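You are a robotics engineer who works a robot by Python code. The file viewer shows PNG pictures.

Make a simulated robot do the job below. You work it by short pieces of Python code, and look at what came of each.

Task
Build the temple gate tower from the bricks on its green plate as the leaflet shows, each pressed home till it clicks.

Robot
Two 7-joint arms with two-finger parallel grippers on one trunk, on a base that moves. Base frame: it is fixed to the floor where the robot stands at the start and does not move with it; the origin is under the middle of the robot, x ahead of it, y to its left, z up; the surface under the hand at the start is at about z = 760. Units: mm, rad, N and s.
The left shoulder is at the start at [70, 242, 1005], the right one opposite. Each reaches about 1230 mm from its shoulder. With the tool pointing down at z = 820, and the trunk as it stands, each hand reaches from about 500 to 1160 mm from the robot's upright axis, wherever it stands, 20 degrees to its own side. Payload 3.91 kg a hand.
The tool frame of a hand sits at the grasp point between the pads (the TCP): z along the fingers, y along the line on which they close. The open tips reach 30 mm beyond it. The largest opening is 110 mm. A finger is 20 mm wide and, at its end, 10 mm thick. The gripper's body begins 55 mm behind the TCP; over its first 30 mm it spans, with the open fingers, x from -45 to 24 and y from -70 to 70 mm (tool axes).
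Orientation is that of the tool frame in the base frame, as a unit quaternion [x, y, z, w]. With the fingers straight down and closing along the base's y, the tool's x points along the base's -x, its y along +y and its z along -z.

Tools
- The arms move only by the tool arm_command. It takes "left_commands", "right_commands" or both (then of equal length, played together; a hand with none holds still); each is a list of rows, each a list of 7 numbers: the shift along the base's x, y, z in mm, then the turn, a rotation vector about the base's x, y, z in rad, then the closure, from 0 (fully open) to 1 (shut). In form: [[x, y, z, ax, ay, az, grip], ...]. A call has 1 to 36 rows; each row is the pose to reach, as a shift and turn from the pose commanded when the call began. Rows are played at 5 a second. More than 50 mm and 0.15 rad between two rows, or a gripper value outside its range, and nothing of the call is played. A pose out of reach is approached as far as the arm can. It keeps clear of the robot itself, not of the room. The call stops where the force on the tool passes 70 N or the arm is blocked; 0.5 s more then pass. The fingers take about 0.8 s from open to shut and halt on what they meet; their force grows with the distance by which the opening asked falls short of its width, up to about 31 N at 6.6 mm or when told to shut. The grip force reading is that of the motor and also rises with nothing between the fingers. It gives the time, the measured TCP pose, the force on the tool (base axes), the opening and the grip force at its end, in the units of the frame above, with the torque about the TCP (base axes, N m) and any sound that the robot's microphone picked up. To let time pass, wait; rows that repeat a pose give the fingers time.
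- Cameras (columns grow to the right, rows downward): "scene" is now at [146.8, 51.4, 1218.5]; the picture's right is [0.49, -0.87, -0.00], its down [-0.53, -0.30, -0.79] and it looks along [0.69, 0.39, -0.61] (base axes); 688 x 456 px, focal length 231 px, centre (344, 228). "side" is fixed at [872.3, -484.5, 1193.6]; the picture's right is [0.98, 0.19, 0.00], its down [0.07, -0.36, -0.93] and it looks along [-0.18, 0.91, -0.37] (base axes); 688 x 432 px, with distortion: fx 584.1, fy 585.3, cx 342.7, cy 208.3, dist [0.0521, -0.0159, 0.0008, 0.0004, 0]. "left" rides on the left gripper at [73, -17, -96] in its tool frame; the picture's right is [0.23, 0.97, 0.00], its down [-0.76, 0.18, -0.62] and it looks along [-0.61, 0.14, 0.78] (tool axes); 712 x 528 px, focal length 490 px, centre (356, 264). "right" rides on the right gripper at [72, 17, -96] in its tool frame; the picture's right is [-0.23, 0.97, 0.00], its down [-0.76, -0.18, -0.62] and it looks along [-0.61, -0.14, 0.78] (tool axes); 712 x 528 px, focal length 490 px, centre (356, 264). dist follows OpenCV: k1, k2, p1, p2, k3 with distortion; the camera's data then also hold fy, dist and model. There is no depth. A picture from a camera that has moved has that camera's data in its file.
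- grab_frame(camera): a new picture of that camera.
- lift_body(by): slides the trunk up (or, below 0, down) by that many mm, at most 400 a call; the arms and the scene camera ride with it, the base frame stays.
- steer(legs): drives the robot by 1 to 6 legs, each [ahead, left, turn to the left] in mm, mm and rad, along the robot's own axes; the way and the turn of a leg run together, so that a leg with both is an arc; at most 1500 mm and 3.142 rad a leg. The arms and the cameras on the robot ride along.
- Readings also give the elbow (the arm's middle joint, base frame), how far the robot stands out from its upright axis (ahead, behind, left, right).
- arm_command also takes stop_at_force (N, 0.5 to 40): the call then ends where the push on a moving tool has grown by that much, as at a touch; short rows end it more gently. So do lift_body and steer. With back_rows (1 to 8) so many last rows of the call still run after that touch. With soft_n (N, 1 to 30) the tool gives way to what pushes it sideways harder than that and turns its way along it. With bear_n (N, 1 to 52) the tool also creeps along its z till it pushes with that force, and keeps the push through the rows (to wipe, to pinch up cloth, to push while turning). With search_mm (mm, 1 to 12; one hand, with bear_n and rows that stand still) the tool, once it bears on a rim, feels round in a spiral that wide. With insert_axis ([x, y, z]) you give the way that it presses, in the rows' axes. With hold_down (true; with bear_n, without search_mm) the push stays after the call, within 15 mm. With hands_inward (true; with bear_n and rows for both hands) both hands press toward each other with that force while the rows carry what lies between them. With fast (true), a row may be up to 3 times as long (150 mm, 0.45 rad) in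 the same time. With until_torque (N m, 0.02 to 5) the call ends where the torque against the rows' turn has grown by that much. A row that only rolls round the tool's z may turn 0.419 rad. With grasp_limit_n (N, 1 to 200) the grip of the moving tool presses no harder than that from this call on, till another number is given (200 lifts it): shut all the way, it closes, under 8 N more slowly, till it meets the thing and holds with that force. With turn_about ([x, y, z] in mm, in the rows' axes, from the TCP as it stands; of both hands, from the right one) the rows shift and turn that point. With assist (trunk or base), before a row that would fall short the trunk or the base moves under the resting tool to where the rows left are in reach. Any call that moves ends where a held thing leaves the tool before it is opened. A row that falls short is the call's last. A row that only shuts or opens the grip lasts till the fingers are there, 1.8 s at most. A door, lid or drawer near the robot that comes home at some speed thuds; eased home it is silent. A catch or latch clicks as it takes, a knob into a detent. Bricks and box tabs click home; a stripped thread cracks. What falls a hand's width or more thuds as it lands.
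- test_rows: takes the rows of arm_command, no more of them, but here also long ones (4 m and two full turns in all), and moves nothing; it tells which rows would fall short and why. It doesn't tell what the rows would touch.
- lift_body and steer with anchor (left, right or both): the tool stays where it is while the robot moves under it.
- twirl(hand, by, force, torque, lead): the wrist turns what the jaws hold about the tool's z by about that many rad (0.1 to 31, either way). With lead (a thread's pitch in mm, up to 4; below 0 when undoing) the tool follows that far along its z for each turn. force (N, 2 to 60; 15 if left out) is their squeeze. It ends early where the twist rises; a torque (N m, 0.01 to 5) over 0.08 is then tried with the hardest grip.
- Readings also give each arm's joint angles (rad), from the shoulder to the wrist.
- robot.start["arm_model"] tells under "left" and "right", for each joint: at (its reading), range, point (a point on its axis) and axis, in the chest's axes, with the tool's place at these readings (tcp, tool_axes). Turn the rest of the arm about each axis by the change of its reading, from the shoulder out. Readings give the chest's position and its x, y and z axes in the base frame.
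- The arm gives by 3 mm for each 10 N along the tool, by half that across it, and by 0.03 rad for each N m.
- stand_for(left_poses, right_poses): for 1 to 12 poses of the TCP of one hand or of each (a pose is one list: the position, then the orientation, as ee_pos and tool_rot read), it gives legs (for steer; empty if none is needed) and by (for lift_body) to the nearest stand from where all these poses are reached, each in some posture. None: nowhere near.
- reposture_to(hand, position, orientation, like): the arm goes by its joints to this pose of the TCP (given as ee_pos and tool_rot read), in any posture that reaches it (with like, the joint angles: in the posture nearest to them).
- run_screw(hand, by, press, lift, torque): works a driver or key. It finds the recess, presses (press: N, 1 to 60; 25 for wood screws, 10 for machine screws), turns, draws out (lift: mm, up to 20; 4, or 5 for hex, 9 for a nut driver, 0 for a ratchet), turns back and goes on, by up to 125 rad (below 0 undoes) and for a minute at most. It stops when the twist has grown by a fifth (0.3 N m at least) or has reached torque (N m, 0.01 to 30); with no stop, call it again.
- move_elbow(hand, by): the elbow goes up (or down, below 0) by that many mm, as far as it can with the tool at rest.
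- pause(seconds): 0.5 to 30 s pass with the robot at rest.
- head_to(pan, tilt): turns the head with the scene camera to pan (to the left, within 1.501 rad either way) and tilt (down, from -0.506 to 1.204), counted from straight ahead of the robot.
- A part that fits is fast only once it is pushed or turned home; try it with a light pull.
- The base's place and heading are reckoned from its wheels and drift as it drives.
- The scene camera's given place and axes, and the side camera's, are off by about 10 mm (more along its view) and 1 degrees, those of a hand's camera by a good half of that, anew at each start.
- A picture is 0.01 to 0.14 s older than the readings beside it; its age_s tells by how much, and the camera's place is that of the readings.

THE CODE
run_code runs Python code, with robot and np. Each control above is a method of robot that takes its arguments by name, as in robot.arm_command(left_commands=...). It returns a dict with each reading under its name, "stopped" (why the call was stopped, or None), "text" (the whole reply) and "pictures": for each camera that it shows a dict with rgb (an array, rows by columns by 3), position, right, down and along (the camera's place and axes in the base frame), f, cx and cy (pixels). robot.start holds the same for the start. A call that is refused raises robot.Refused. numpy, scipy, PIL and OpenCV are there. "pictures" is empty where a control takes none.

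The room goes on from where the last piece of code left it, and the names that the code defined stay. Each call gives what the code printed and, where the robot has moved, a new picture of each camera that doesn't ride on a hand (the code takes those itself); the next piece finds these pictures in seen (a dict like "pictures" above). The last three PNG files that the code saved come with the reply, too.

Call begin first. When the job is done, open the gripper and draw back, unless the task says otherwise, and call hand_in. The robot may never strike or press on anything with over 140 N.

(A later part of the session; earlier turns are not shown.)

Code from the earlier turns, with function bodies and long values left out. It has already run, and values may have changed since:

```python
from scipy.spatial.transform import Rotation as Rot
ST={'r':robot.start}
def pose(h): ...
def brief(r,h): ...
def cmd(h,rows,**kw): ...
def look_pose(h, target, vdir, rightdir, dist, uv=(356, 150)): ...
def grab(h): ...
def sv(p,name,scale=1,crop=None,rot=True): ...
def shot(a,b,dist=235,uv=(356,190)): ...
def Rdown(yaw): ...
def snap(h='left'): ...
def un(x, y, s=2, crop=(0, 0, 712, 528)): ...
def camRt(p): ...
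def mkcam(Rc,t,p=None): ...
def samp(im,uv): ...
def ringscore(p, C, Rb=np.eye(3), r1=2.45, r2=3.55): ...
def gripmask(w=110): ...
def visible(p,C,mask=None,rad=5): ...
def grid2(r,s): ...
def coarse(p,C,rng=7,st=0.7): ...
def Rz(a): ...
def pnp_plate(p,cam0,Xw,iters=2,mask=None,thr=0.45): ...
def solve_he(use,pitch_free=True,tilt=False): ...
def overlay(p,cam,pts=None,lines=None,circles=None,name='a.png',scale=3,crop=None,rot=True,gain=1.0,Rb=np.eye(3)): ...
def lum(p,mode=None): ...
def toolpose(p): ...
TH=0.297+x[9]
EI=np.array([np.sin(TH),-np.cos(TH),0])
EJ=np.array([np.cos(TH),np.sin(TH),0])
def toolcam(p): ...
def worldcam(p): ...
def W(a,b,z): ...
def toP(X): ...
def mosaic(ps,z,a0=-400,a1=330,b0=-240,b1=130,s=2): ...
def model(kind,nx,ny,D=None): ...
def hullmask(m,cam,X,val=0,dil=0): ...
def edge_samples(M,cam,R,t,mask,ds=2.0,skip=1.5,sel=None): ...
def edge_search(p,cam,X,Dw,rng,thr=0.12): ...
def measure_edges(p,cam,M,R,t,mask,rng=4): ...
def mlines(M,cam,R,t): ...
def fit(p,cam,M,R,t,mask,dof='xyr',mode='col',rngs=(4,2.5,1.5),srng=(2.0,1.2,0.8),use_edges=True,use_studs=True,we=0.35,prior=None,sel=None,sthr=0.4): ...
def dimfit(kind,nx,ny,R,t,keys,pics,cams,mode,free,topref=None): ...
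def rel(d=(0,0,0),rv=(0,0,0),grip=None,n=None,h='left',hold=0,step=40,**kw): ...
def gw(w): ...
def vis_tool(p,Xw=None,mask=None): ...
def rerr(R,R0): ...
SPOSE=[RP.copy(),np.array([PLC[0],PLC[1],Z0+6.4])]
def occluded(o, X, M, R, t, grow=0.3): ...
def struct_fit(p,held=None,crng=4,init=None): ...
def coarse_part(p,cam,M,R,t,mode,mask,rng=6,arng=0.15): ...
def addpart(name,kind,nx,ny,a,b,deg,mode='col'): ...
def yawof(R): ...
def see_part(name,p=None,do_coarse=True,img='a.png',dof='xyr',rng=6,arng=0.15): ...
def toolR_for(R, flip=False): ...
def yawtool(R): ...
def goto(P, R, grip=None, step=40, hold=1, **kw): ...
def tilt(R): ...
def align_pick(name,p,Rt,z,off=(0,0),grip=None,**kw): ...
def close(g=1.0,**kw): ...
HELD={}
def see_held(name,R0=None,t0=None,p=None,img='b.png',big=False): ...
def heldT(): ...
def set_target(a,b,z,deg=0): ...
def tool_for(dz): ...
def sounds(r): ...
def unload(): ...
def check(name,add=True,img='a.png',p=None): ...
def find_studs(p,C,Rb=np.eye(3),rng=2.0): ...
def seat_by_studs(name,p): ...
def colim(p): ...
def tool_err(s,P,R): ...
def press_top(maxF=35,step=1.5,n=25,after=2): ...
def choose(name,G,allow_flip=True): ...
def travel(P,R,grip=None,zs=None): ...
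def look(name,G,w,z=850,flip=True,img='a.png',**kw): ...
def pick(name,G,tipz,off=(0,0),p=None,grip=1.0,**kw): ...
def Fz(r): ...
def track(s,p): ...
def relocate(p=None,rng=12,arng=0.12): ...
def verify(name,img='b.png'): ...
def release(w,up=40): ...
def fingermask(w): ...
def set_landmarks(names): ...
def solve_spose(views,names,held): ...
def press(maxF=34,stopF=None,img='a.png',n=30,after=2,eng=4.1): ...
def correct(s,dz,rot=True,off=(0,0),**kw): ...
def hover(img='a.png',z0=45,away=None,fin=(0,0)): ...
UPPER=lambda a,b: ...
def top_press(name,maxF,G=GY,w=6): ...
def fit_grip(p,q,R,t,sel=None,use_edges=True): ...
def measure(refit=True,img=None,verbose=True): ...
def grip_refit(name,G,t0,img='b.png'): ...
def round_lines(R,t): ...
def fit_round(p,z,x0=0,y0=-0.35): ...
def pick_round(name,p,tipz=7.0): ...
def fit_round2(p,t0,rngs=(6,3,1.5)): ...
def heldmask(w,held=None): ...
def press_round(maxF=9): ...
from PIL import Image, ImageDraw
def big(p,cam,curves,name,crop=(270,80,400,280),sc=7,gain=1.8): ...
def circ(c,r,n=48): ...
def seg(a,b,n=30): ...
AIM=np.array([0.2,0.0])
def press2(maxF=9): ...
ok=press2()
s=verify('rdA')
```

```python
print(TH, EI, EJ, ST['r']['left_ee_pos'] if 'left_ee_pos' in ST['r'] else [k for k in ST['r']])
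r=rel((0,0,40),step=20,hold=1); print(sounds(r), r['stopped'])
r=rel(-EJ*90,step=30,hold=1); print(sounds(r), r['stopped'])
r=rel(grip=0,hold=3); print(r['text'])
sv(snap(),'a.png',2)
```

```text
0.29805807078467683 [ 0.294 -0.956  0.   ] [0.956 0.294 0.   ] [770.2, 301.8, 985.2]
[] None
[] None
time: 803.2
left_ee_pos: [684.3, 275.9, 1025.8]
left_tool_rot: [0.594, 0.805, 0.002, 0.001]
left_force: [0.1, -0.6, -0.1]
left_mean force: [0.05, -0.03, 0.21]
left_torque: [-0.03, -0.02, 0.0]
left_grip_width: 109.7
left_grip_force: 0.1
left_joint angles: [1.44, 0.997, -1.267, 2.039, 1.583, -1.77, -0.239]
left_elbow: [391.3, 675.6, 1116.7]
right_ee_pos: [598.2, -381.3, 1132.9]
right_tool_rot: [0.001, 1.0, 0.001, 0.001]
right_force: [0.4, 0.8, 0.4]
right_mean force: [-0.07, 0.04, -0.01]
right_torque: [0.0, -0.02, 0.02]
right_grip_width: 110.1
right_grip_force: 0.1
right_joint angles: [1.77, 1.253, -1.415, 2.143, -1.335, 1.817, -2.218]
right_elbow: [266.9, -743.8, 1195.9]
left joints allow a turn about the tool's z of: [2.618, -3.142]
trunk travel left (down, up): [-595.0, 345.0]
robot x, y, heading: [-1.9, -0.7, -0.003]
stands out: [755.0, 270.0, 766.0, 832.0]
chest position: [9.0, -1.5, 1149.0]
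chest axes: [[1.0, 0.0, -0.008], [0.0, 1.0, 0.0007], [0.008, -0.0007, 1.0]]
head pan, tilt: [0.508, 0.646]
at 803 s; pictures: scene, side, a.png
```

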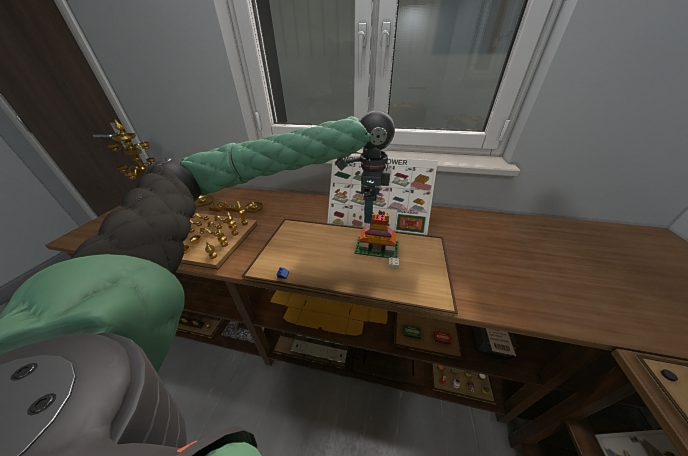

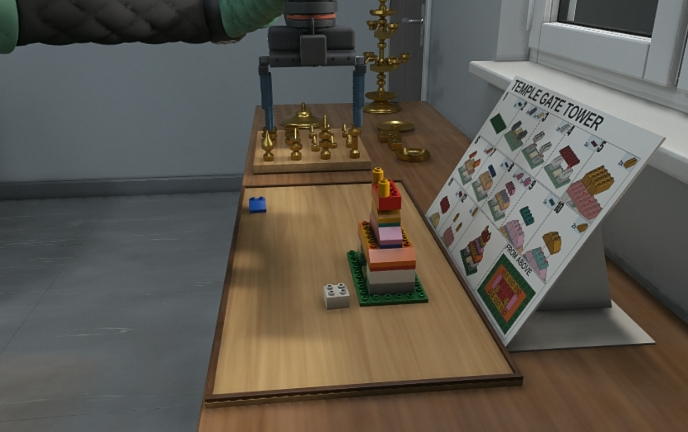

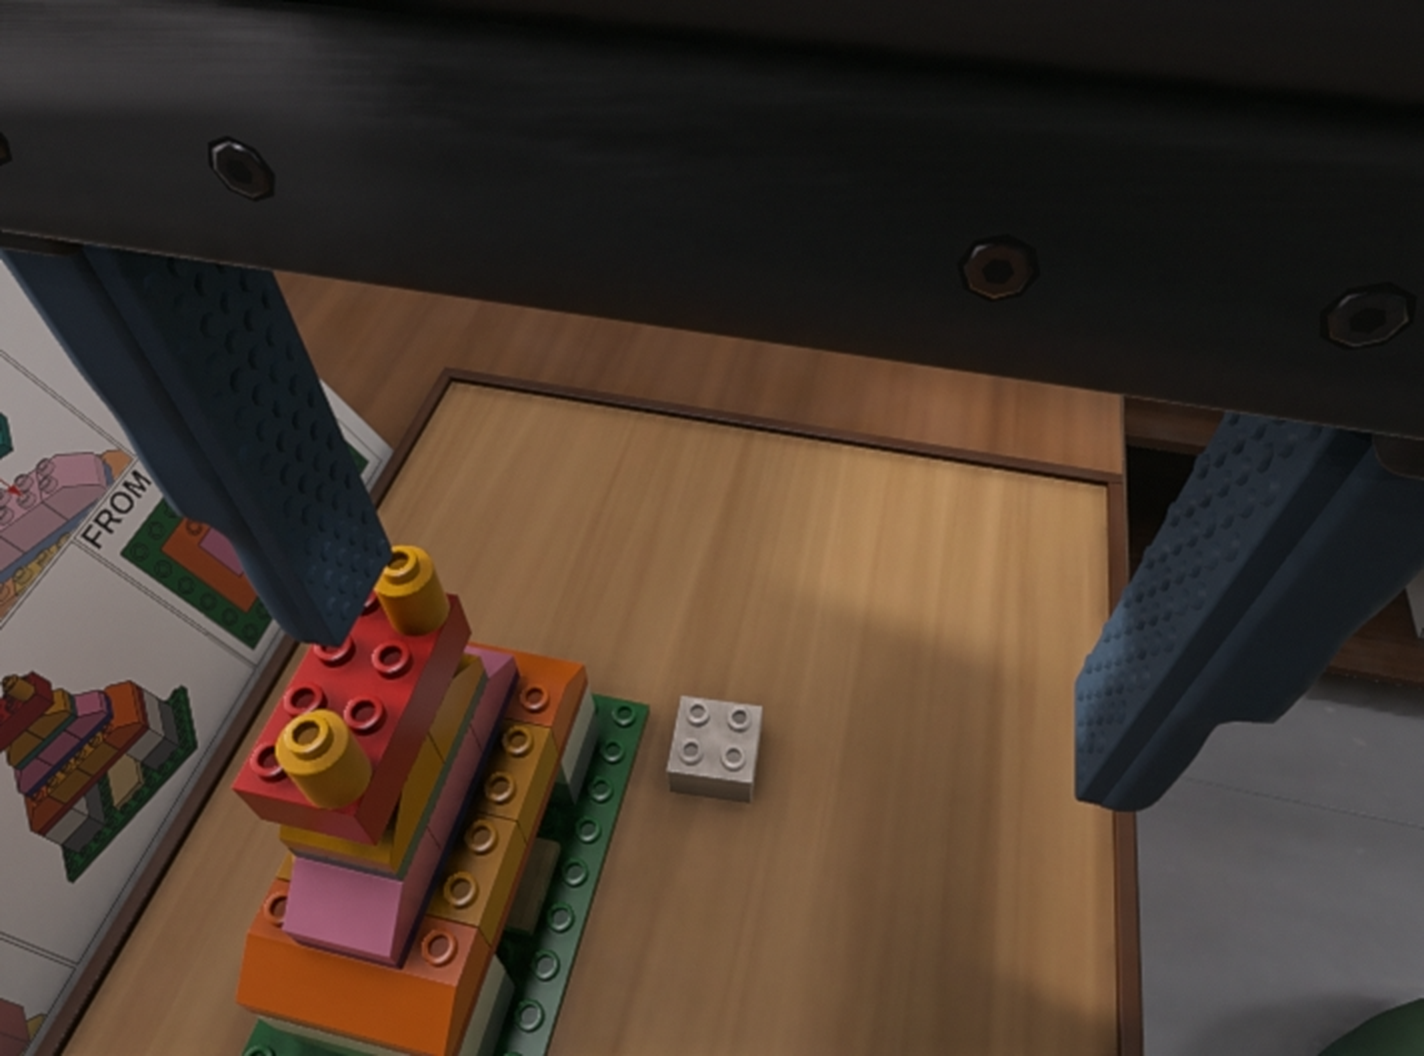

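```python
r=goto(W(0,-170,1025),Rdown(TH),0,hold=1); print(sounds(r), r['stopped'])
Rt=Rot.from_rotvec(EI*0.35).as_matrix()@Rdown(TH); print('tool z',Rt[:,2].round(2), 'along EJ', (Rt[:,2]@EJ).round(2))
r=goto(W(0,-150,925),Rt,0,step=25,hold=3); print(sounds(r), r['stopped'], r['left_ee_pos'], r['left_elbow'])
p=snap(); sv(p,'a.png',2)
```

```text
[] None
tool z [ 0.33  0.1  -0.94] along EJ 0.34
[] None [642.9, 234.1, 925.1] [384.4, 675.3, 1079.0]
at 808 s; pictures: scene, side, a.png
```

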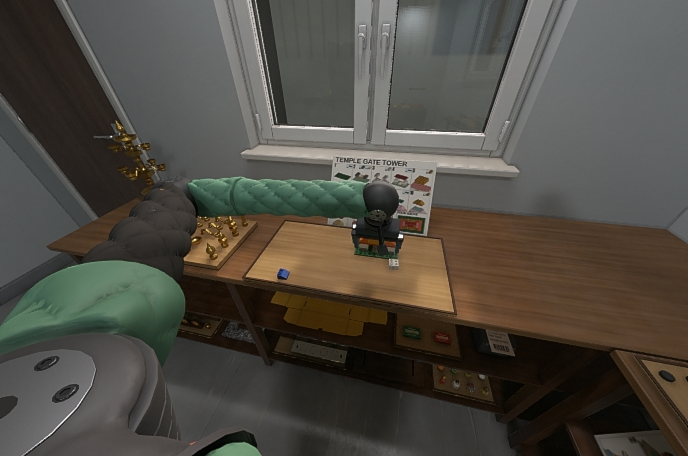

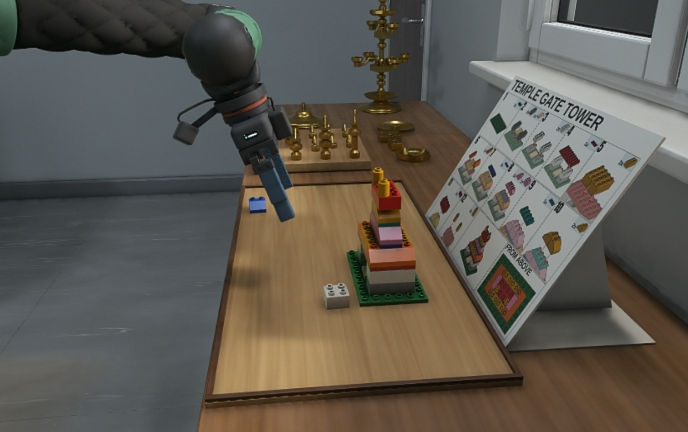

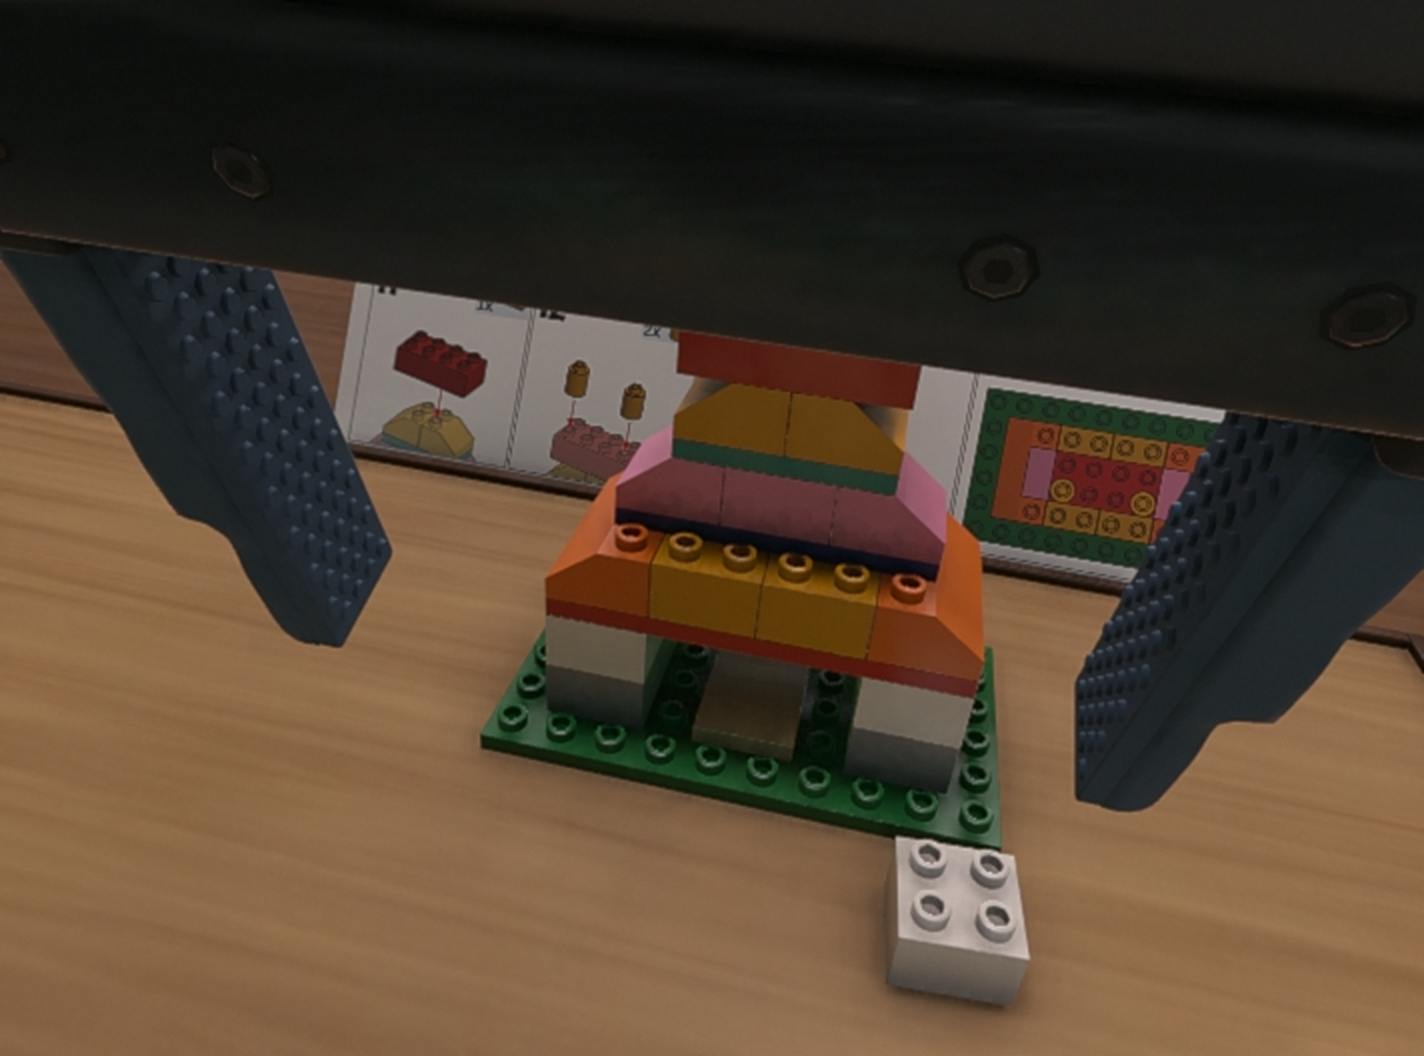

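```python
r=goto(W(0,-150,985),Rt,0,step=25,hold=3); print(sounds(r), r['stopped'])
p=snap(); sv(p,'a.png',2)
try:
    for n in ('rdA','rdB','red'): seat_by_studs(n,p)
except Exception as e: print('check failed',e)
r=goto(W(-80,-230,1040),Rdown(TH),0,step=30,hold=3); print(sounds(r), r['stopped'], r['left_ee_pos'], r['left_grip_width'])
r=robot.pause(seconds=2); print(r['stopped'], sounds(r))
q=robot.grab_frame(camera='side')['pictures']['side']
Image.fromarray(q['rgb']).crop((230,140,480,340)).resize((1000,800),Image.BICUBIC).save('b.png')
```

```text
[] None
rdA height over seat by studs -0.36 +- 0.09 1 {'n': 20, 'nvis': 28, 'rms': 0.19}
rdB height over seat by studs -0.05 +- 0.09 1 {'n': 20, 'nvis': 28, 'rms': 0.19}
red height over seat by studs -0.17 +- 0.09 4 {'n': 20, 'nvis': 28, 'rms': 0.19}
[] None [542.6, 285.9, 1041.1] 109.7
None []
at 813 s; pictures: scene, side, a.png, b.png
```

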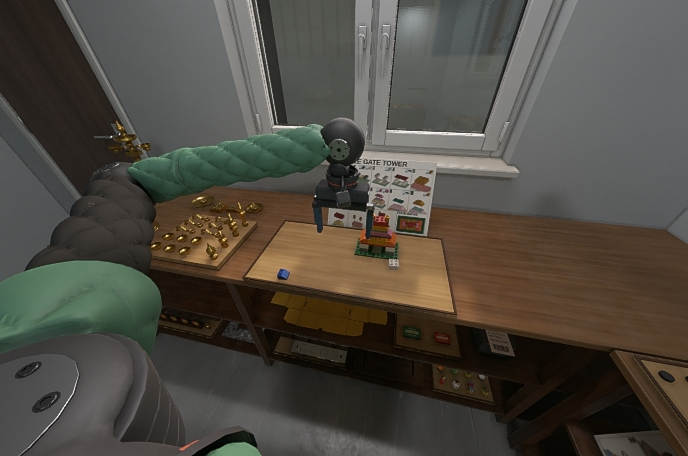

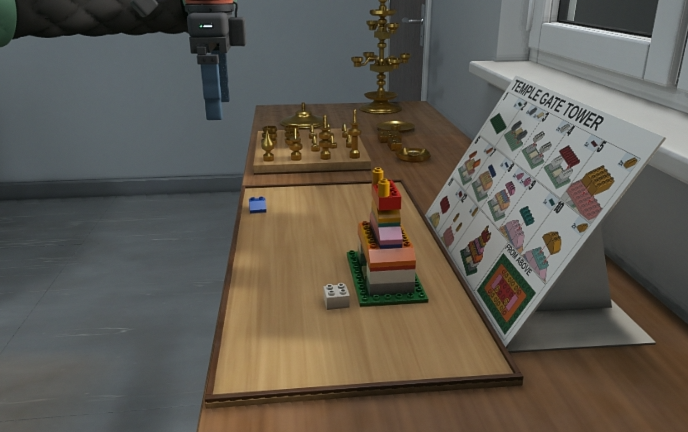

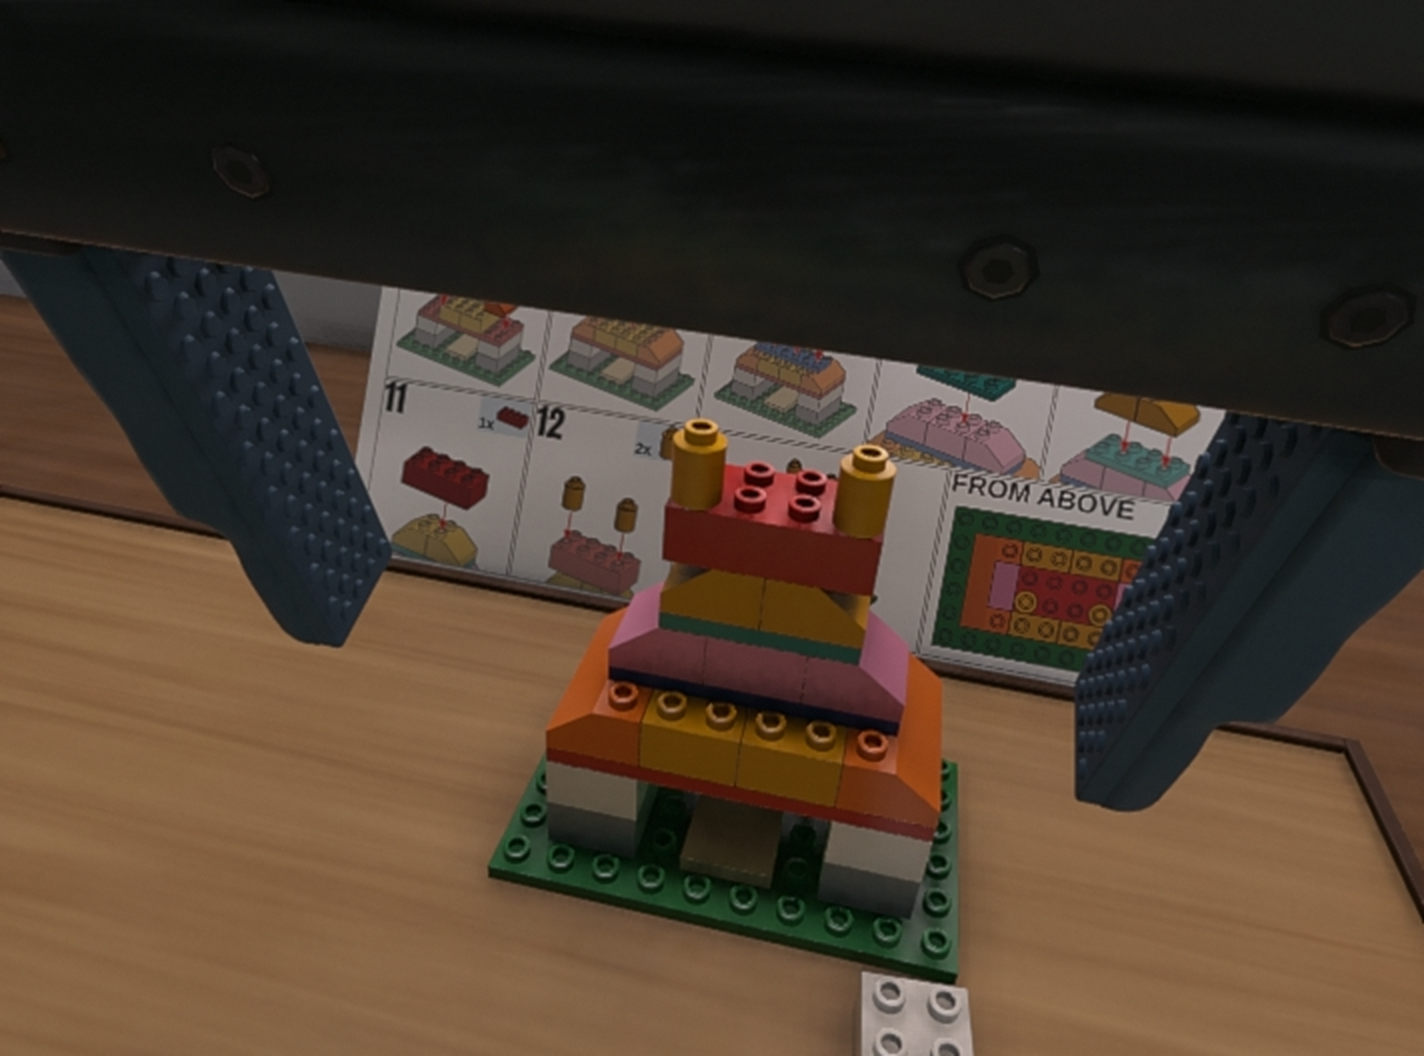

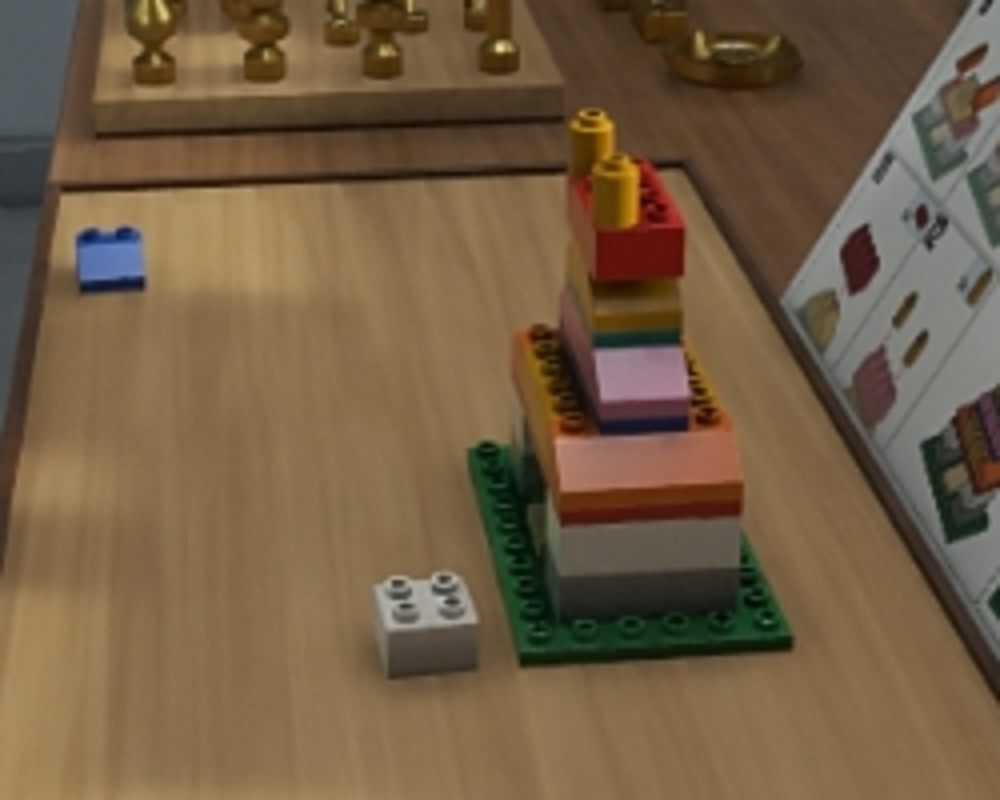

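Request:
hand_in()

```text
Handed in.
```

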